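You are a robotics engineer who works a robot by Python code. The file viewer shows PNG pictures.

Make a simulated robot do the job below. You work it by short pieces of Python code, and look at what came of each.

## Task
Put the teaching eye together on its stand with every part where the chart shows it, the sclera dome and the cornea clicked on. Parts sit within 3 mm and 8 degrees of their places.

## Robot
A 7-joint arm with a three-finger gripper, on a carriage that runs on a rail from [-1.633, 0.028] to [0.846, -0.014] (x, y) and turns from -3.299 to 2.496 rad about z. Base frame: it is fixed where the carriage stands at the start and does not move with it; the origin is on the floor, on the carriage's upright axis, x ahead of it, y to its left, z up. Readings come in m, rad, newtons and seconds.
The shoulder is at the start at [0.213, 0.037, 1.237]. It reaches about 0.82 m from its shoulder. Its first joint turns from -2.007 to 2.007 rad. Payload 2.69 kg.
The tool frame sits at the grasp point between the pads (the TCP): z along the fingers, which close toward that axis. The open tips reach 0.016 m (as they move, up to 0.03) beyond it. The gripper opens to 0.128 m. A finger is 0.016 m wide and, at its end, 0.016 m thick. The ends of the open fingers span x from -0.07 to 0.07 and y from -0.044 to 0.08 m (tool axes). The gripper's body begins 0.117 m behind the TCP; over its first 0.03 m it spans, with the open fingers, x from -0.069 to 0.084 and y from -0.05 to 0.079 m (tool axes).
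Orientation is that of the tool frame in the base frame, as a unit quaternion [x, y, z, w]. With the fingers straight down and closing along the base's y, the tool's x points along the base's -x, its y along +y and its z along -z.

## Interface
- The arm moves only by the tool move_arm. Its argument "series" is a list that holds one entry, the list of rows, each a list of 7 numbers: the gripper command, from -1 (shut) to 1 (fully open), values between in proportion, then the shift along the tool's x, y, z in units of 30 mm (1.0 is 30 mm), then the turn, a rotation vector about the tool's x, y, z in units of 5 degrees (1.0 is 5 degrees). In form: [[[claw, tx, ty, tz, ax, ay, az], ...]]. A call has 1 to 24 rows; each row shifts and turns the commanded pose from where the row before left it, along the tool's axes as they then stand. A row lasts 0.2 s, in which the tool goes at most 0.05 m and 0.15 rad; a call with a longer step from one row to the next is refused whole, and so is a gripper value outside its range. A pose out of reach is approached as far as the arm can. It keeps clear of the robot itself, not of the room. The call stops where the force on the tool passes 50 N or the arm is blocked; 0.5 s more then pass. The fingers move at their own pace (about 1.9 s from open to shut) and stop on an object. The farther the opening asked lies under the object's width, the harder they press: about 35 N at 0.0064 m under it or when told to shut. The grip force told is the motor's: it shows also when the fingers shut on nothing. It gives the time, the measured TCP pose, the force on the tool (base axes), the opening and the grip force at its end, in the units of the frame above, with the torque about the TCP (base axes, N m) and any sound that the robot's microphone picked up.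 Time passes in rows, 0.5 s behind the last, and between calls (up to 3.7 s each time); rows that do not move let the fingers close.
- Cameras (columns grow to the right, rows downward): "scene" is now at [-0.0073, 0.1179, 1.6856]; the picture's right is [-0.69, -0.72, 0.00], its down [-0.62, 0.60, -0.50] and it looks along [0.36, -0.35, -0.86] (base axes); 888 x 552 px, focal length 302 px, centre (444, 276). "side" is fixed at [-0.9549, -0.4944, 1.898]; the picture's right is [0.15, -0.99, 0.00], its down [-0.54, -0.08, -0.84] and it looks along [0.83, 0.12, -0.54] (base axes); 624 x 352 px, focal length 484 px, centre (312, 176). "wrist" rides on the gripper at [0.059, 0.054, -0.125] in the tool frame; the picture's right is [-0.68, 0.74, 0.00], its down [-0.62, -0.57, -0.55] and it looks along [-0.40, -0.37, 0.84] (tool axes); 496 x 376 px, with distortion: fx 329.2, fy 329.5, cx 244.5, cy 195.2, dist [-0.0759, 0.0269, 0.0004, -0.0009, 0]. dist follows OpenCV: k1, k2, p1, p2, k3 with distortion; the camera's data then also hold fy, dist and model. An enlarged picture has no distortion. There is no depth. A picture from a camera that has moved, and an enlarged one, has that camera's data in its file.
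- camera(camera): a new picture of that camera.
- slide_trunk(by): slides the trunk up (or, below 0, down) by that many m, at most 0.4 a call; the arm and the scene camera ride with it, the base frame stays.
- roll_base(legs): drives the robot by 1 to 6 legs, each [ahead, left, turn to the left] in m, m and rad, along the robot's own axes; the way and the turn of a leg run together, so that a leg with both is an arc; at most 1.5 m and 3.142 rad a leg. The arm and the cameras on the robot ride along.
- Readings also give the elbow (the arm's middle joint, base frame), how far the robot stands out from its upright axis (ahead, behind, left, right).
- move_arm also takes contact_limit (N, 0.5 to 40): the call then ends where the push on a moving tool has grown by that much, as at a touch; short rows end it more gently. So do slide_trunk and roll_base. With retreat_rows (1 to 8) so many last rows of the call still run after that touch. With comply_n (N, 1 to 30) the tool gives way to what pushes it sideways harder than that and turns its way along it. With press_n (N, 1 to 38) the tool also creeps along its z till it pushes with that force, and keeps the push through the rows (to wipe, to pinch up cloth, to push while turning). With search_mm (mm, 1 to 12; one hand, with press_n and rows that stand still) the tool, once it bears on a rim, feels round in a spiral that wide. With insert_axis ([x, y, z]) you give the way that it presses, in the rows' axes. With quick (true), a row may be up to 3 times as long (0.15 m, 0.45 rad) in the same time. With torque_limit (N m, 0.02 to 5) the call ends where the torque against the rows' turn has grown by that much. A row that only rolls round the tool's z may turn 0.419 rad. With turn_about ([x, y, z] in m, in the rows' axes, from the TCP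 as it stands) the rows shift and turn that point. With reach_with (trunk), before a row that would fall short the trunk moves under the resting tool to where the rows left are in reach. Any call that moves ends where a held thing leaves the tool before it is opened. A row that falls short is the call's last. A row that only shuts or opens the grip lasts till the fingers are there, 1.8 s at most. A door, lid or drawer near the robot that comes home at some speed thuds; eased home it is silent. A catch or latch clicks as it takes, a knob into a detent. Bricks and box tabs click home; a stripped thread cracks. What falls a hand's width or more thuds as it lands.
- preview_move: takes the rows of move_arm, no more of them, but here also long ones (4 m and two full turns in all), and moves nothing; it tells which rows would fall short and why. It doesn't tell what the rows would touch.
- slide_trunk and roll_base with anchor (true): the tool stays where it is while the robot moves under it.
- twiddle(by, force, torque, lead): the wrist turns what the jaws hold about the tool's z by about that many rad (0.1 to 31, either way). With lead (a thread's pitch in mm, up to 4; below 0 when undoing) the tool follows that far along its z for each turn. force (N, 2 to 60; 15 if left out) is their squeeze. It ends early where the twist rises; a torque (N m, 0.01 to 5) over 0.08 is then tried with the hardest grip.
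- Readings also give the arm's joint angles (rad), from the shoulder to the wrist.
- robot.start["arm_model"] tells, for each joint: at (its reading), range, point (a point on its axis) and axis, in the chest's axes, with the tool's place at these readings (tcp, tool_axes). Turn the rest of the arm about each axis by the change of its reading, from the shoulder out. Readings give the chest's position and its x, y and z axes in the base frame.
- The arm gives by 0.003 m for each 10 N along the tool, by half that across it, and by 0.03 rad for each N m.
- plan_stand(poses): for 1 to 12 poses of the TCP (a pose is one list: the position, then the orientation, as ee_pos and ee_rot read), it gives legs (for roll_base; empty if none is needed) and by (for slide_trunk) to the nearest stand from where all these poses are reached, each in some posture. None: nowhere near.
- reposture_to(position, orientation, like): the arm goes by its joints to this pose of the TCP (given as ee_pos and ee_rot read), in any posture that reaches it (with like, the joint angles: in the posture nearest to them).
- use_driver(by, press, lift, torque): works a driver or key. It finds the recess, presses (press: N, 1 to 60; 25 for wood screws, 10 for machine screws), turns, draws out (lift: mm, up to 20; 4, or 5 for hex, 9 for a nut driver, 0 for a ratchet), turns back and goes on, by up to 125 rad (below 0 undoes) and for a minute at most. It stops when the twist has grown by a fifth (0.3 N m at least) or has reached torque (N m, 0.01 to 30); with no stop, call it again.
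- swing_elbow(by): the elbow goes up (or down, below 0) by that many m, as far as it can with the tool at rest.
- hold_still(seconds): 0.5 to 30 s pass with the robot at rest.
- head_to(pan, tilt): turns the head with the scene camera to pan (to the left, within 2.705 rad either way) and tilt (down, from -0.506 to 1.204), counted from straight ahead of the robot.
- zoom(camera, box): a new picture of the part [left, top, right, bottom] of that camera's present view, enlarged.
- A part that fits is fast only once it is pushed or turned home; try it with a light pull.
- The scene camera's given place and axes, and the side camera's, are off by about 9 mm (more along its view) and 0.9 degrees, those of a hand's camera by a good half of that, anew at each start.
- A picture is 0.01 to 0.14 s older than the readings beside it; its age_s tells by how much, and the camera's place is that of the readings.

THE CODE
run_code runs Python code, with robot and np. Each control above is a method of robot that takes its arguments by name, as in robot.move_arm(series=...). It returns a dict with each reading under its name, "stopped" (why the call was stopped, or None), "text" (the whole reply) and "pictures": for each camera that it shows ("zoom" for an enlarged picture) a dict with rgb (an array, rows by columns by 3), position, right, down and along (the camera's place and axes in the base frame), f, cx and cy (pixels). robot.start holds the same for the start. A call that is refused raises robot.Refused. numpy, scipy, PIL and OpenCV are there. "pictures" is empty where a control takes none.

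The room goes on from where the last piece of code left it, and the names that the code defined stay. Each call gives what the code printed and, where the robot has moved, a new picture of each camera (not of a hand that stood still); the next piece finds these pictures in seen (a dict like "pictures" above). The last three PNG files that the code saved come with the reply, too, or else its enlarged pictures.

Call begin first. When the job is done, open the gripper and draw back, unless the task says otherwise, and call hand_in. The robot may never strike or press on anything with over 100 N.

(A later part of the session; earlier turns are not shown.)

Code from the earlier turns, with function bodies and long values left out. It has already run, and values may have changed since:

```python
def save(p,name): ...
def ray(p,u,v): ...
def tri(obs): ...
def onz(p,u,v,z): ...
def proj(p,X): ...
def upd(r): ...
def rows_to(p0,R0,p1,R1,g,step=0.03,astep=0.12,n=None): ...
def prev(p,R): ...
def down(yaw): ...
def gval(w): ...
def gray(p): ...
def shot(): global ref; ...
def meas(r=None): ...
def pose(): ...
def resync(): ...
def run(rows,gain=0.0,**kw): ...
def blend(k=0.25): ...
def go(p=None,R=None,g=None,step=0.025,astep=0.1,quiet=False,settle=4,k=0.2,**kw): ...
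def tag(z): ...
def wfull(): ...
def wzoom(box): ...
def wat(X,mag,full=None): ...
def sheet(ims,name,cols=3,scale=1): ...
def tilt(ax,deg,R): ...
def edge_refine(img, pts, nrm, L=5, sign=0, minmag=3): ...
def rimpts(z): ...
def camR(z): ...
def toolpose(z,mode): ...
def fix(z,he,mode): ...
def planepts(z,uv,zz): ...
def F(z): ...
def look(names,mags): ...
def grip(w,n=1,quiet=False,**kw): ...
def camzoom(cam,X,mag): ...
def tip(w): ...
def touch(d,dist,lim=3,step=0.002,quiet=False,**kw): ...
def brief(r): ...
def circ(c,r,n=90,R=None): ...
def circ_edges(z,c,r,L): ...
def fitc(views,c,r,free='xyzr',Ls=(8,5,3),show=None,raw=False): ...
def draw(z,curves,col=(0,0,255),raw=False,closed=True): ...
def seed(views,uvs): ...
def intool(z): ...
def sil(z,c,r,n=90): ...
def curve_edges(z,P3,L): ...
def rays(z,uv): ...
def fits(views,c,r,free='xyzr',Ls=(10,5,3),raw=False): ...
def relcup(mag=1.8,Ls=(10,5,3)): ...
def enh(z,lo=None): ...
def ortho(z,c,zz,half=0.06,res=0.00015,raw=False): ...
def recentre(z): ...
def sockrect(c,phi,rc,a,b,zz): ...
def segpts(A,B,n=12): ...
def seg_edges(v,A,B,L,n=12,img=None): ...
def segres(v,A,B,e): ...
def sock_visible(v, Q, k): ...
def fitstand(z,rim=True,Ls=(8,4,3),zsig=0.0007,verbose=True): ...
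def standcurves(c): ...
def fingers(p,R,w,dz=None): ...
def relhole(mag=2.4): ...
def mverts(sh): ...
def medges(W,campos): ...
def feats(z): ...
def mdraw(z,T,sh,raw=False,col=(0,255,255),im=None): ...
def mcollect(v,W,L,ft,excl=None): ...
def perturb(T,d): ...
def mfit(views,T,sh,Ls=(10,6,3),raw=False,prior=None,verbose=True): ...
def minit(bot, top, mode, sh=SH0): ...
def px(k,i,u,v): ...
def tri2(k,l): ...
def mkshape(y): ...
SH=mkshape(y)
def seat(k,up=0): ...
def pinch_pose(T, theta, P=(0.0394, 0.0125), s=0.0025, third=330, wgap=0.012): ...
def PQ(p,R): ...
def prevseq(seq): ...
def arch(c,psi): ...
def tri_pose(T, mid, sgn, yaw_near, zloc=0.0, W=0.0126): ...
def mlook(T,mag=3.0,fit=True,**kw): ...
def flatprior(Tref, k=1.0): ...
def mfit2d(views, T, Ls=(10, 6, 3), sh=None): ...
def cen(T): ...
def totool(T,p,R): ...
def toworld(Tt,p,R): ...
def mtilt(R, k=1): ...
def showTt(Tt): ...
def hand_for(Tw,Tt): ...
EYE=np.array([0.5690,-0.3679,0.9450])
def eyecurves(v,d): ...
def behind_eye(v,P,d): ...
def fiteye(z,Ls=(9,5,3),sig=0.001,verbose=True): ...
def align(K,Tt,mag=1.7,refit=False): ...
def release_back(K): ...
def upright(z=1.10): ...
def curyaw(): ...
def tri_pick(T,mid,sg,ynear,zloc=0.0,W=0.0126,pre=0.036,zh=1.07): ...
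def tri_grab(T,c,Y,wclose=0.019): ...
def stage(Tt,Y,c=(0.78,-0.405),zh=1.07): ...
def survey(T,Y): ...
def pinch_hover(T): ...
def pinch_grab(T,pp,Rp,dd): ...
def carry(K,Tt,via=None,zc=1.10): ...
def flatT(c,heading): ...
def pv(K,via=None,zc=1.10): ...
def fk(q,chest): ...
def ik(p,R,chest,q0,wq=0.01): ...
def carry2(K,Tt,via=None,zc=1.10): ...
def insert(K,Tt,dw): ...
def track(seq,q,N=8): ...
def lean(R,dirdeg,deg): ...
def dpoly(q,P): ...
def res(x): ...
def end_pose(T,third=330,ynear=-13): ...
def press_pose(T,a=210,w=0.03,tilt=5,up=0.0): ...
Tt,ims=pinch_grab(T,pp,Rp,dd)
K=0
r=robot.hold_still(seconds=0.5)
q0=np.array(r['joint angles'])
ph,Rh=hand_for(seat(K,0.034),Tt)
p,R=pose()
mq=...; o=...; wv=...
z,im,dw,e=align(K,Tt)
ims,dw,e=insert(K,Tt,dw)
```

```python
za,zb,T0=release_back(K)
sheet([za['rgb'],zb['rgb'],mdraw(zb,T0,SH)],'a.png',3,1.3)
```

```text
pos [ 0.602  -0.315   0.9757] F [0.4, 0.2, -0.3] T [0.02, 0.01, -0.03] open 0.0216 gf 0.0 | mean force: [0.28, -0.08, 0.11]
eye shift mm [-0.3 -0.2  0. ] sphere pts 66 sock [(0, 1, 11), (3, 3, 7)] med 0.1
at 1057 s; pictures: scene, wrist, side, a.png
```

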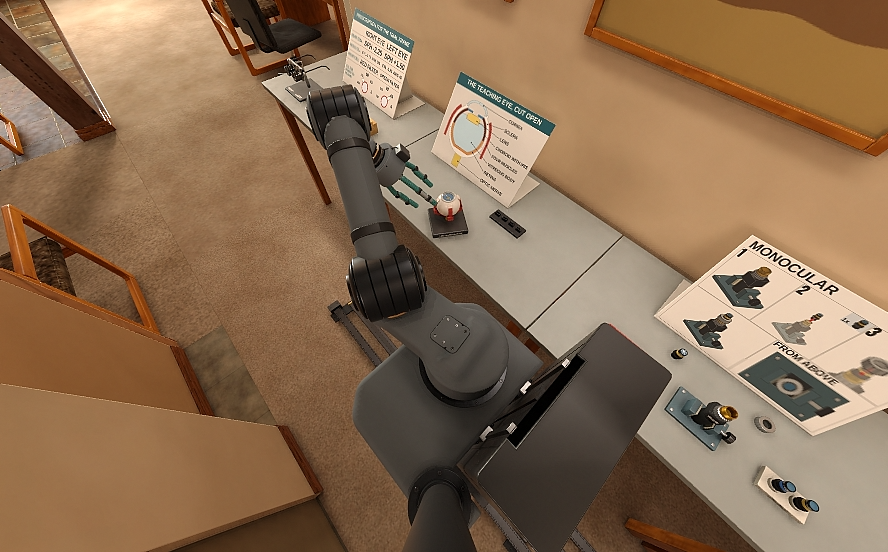

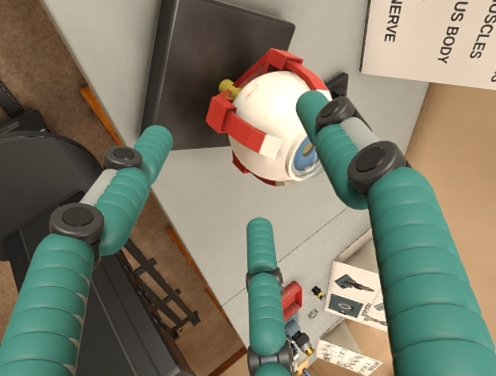

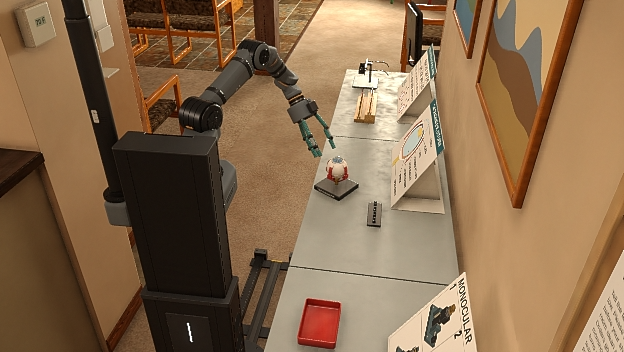

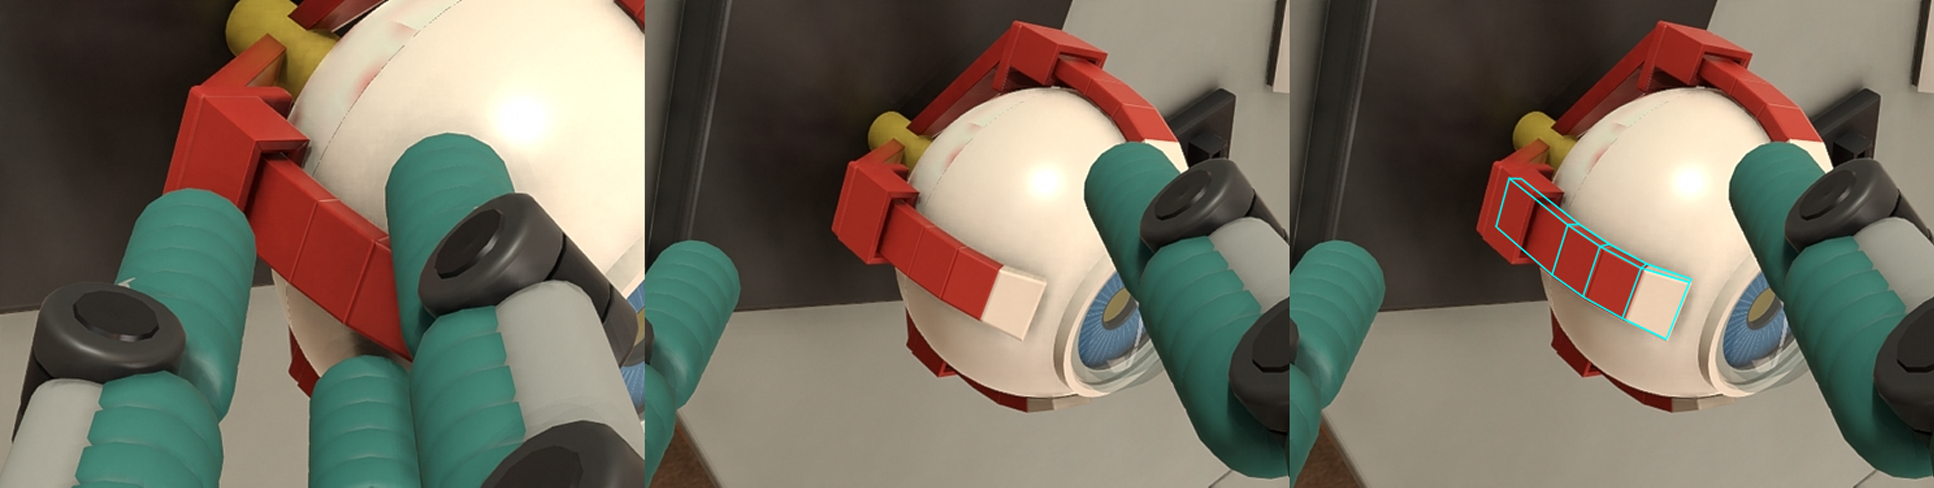

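```python
p,R=pose(); go(p-R.apply([0,0,0.04]),R,step=0.01,quiet=True)
upright(1.10)
grip(0.125,3,quiet=True)
go([EYE[0]-0.02,EYE[1],1.075],down(-130),quiet=True)
zt=wat(EYE+[0,0,0.01],2.4); d=fiteye(zt)
im=zt['rgb'].copy()
for k in range(4):
    T0=seat(k); im=mdraw(zt,(T0[0],T0[1]+d),SH,im=im)
zi=wat(EYE+[0,0,0.035],5)
sheet([zt['rgb'],im,zi['rgb']],'a.png',3,1.3)
zs=camzoom('side',EYE,8); zc=camzoom('scene',EYE,8); zch=camzoom('scene',np.array([0.67,-0.65,0.98]),4)
sheet([zs,zc],'b.png',2,1.1); sheet([zch],'c.png',1,1.3)
```

```text
eye shift mm [ 0.  -0.3 -0.9] sphere pts 131 sock [(0, 0, 11), (0, 1, 6), (3, 0, 12), (3, 3, 9)] med 0.09
at 1068 s; pictures: scene, wrist, side, a.png, b.png, c.png
```

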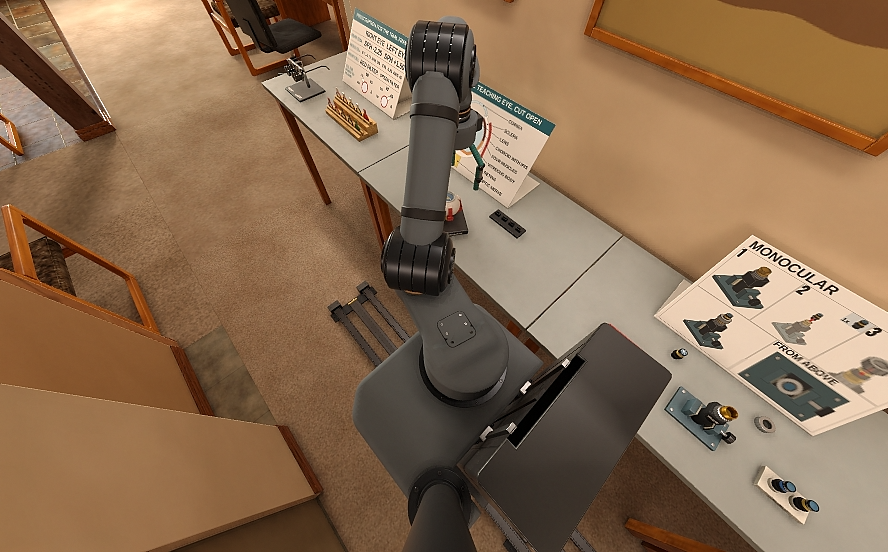

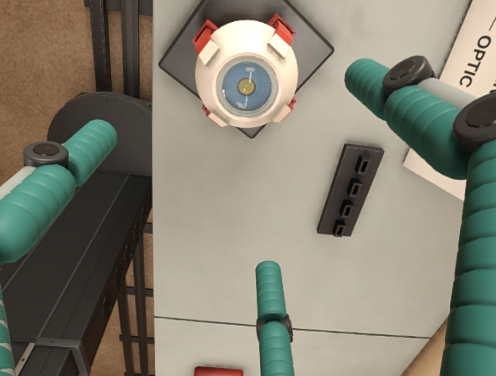

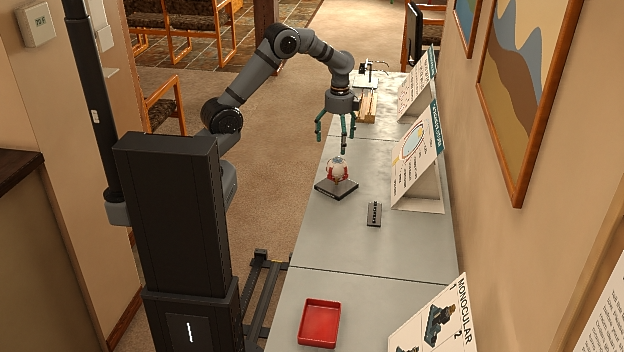

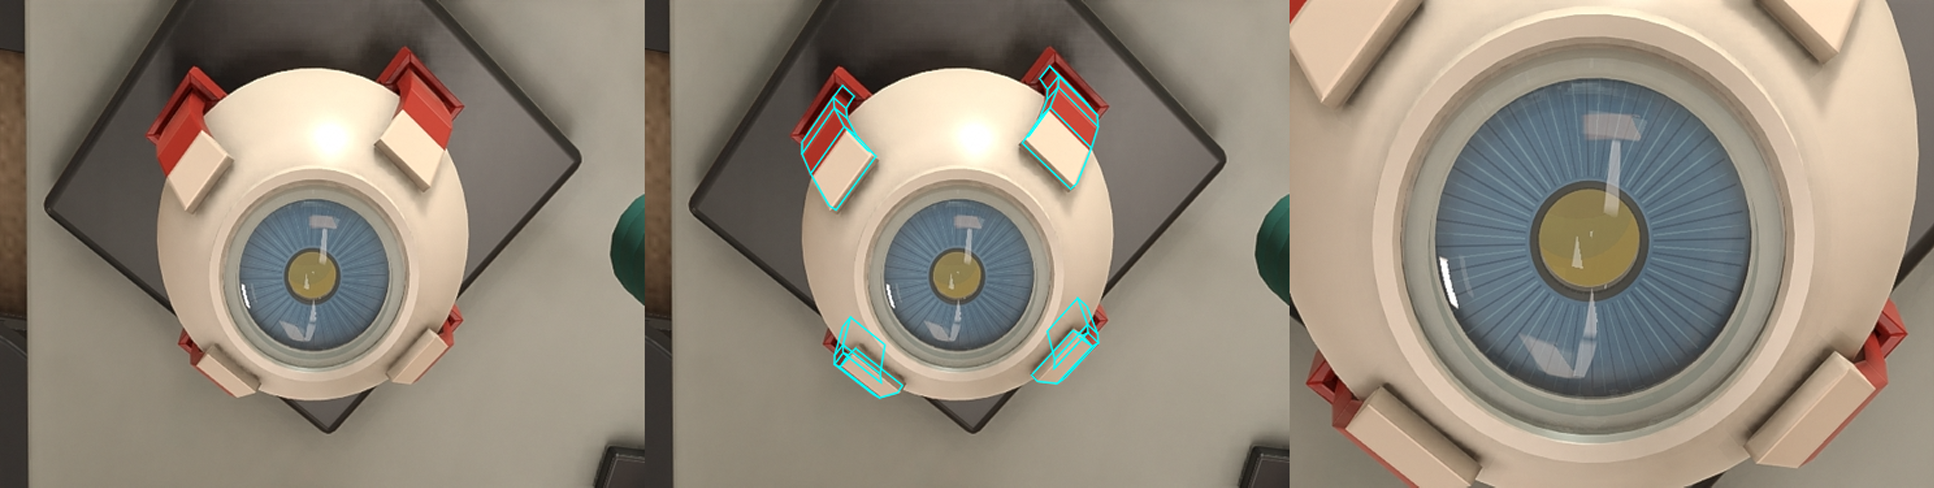

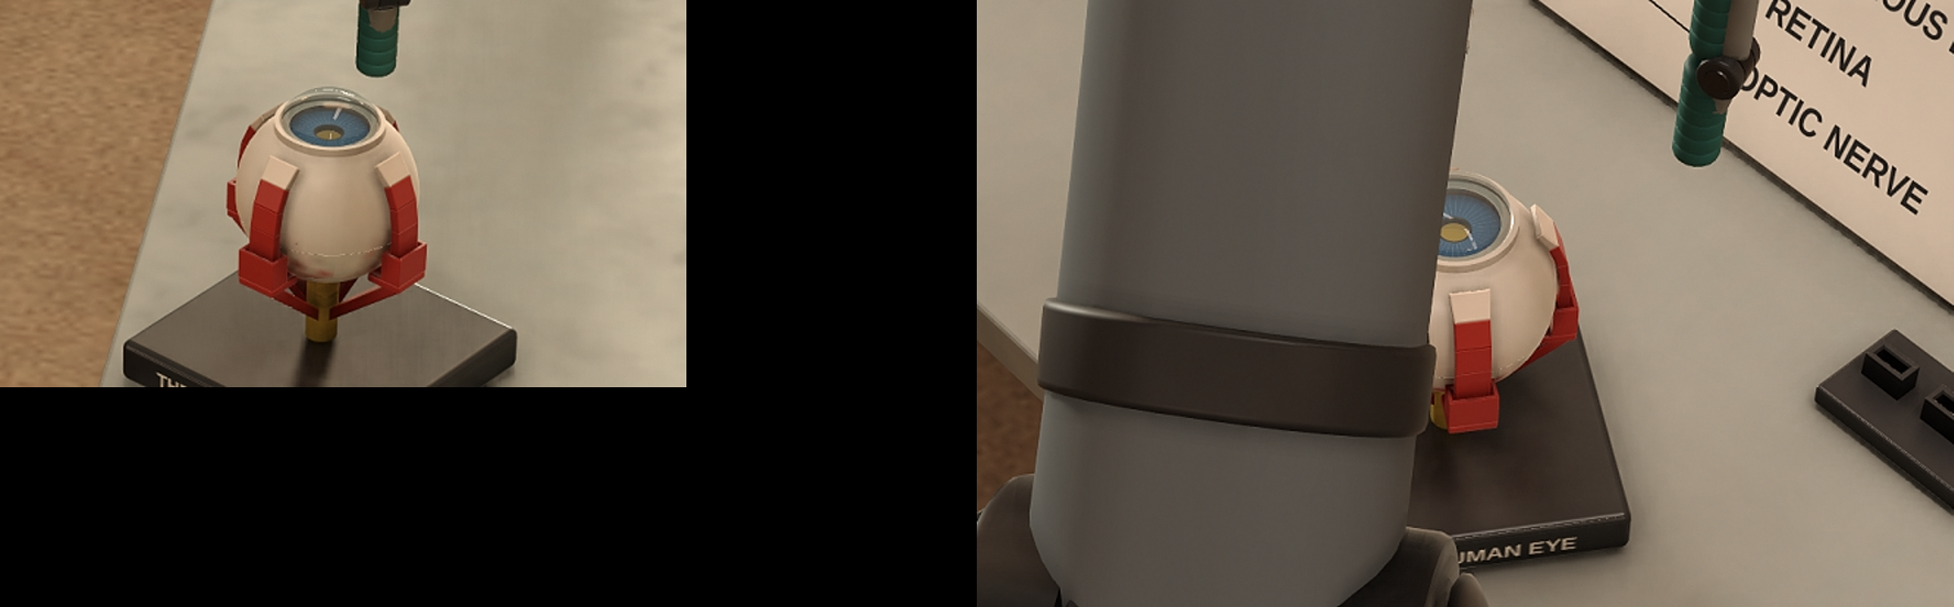

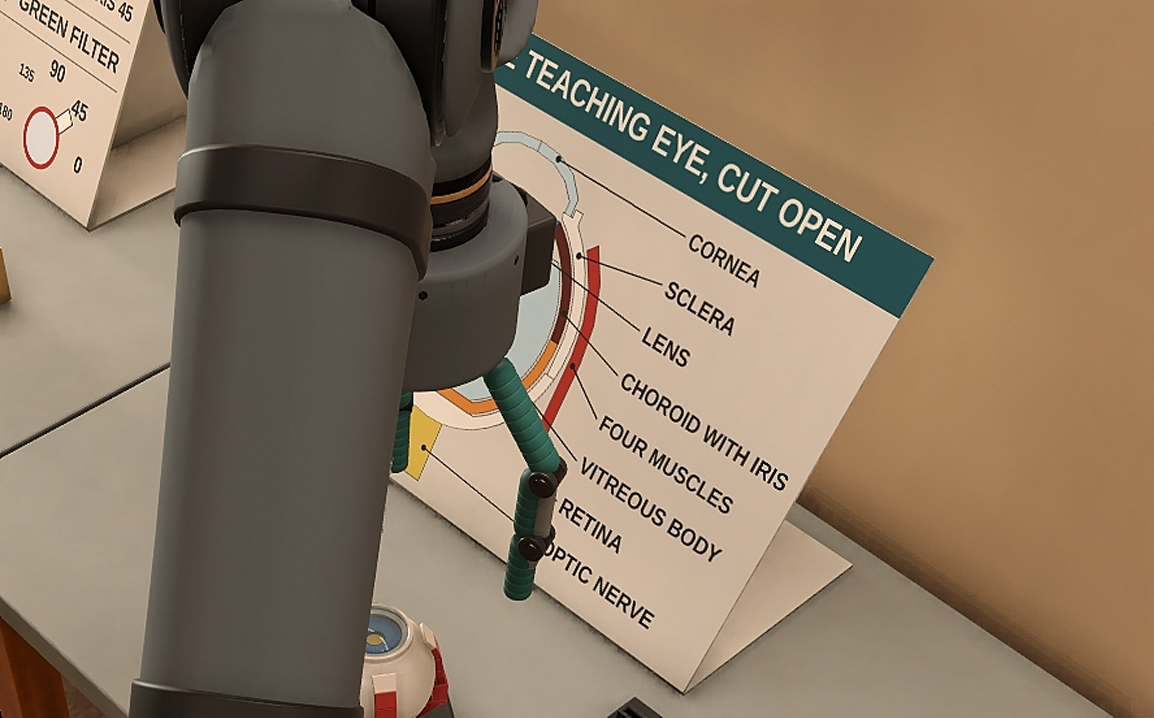

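```python
p,R=pose()
print(prevseq([([p[0],p[1],1.16],R,2),([0.70,-0.10,1.18],down(-90),6)]))
go([p[0],p[1],1.16],R,quiet=True)
r=go([0.70,-0.10,1.18],down(-90))
robot.hold_still(seconds=3)
zs=camzoom('side',EYE,8); zc=camzoom('scene',EYE,8); zch=camzoom('scene',np.array([0.62,-0.48,0.90]),2.6)
sheet([zs,zc],'b.png',2,1.1); sheet([zch],'c.png',1,1.5)
```

```text
every row is in reach
err mm [-0.4  0.7 -1.8] deg [-0.08  0.08 -0.32] pos [ 0.6996 -0.0993  1.1782] F [0.3, -0.7, 0.0] T [0.02, -0.04, -0.02] open 0.1249 gf 0.0 | mean force: [0.03, -0.13, 0.02]
at 1076 s; pictures: scene, wrist, side, b.png, c.png
```

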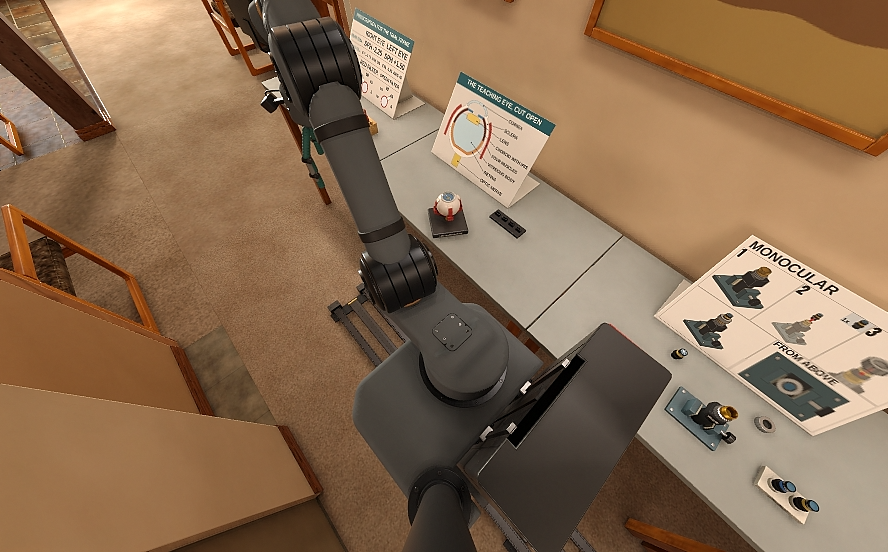

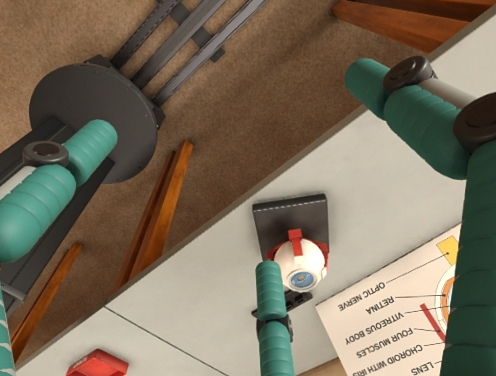

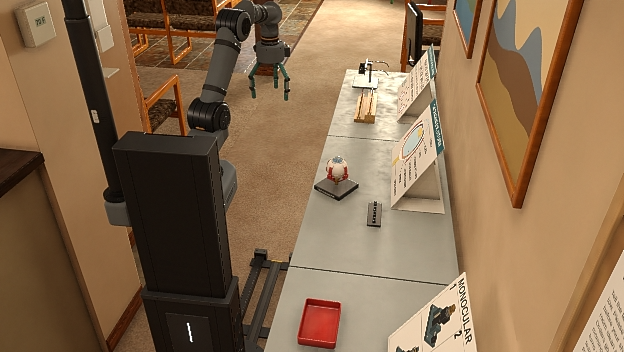

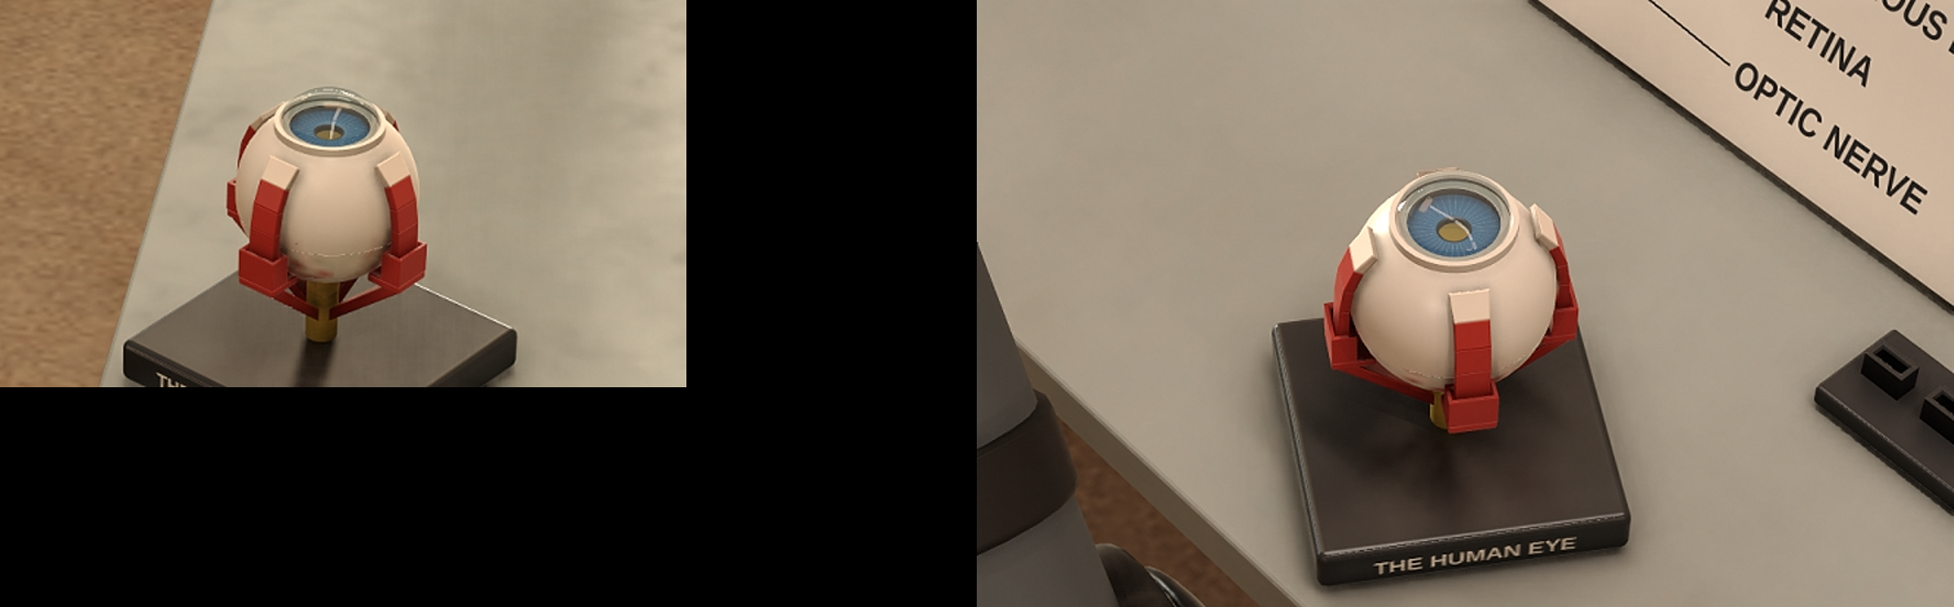

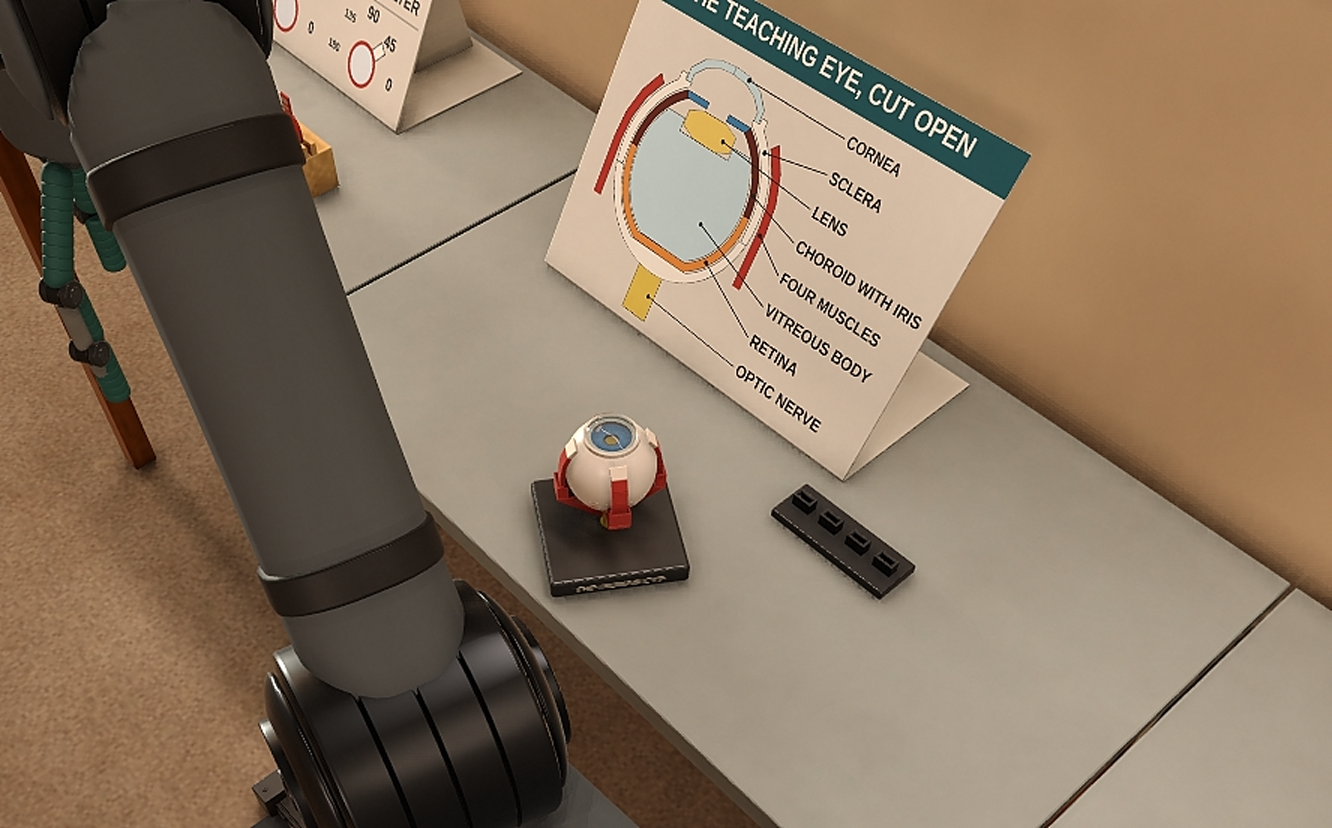

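Request:
hand_in()

```text
Handed in.
```

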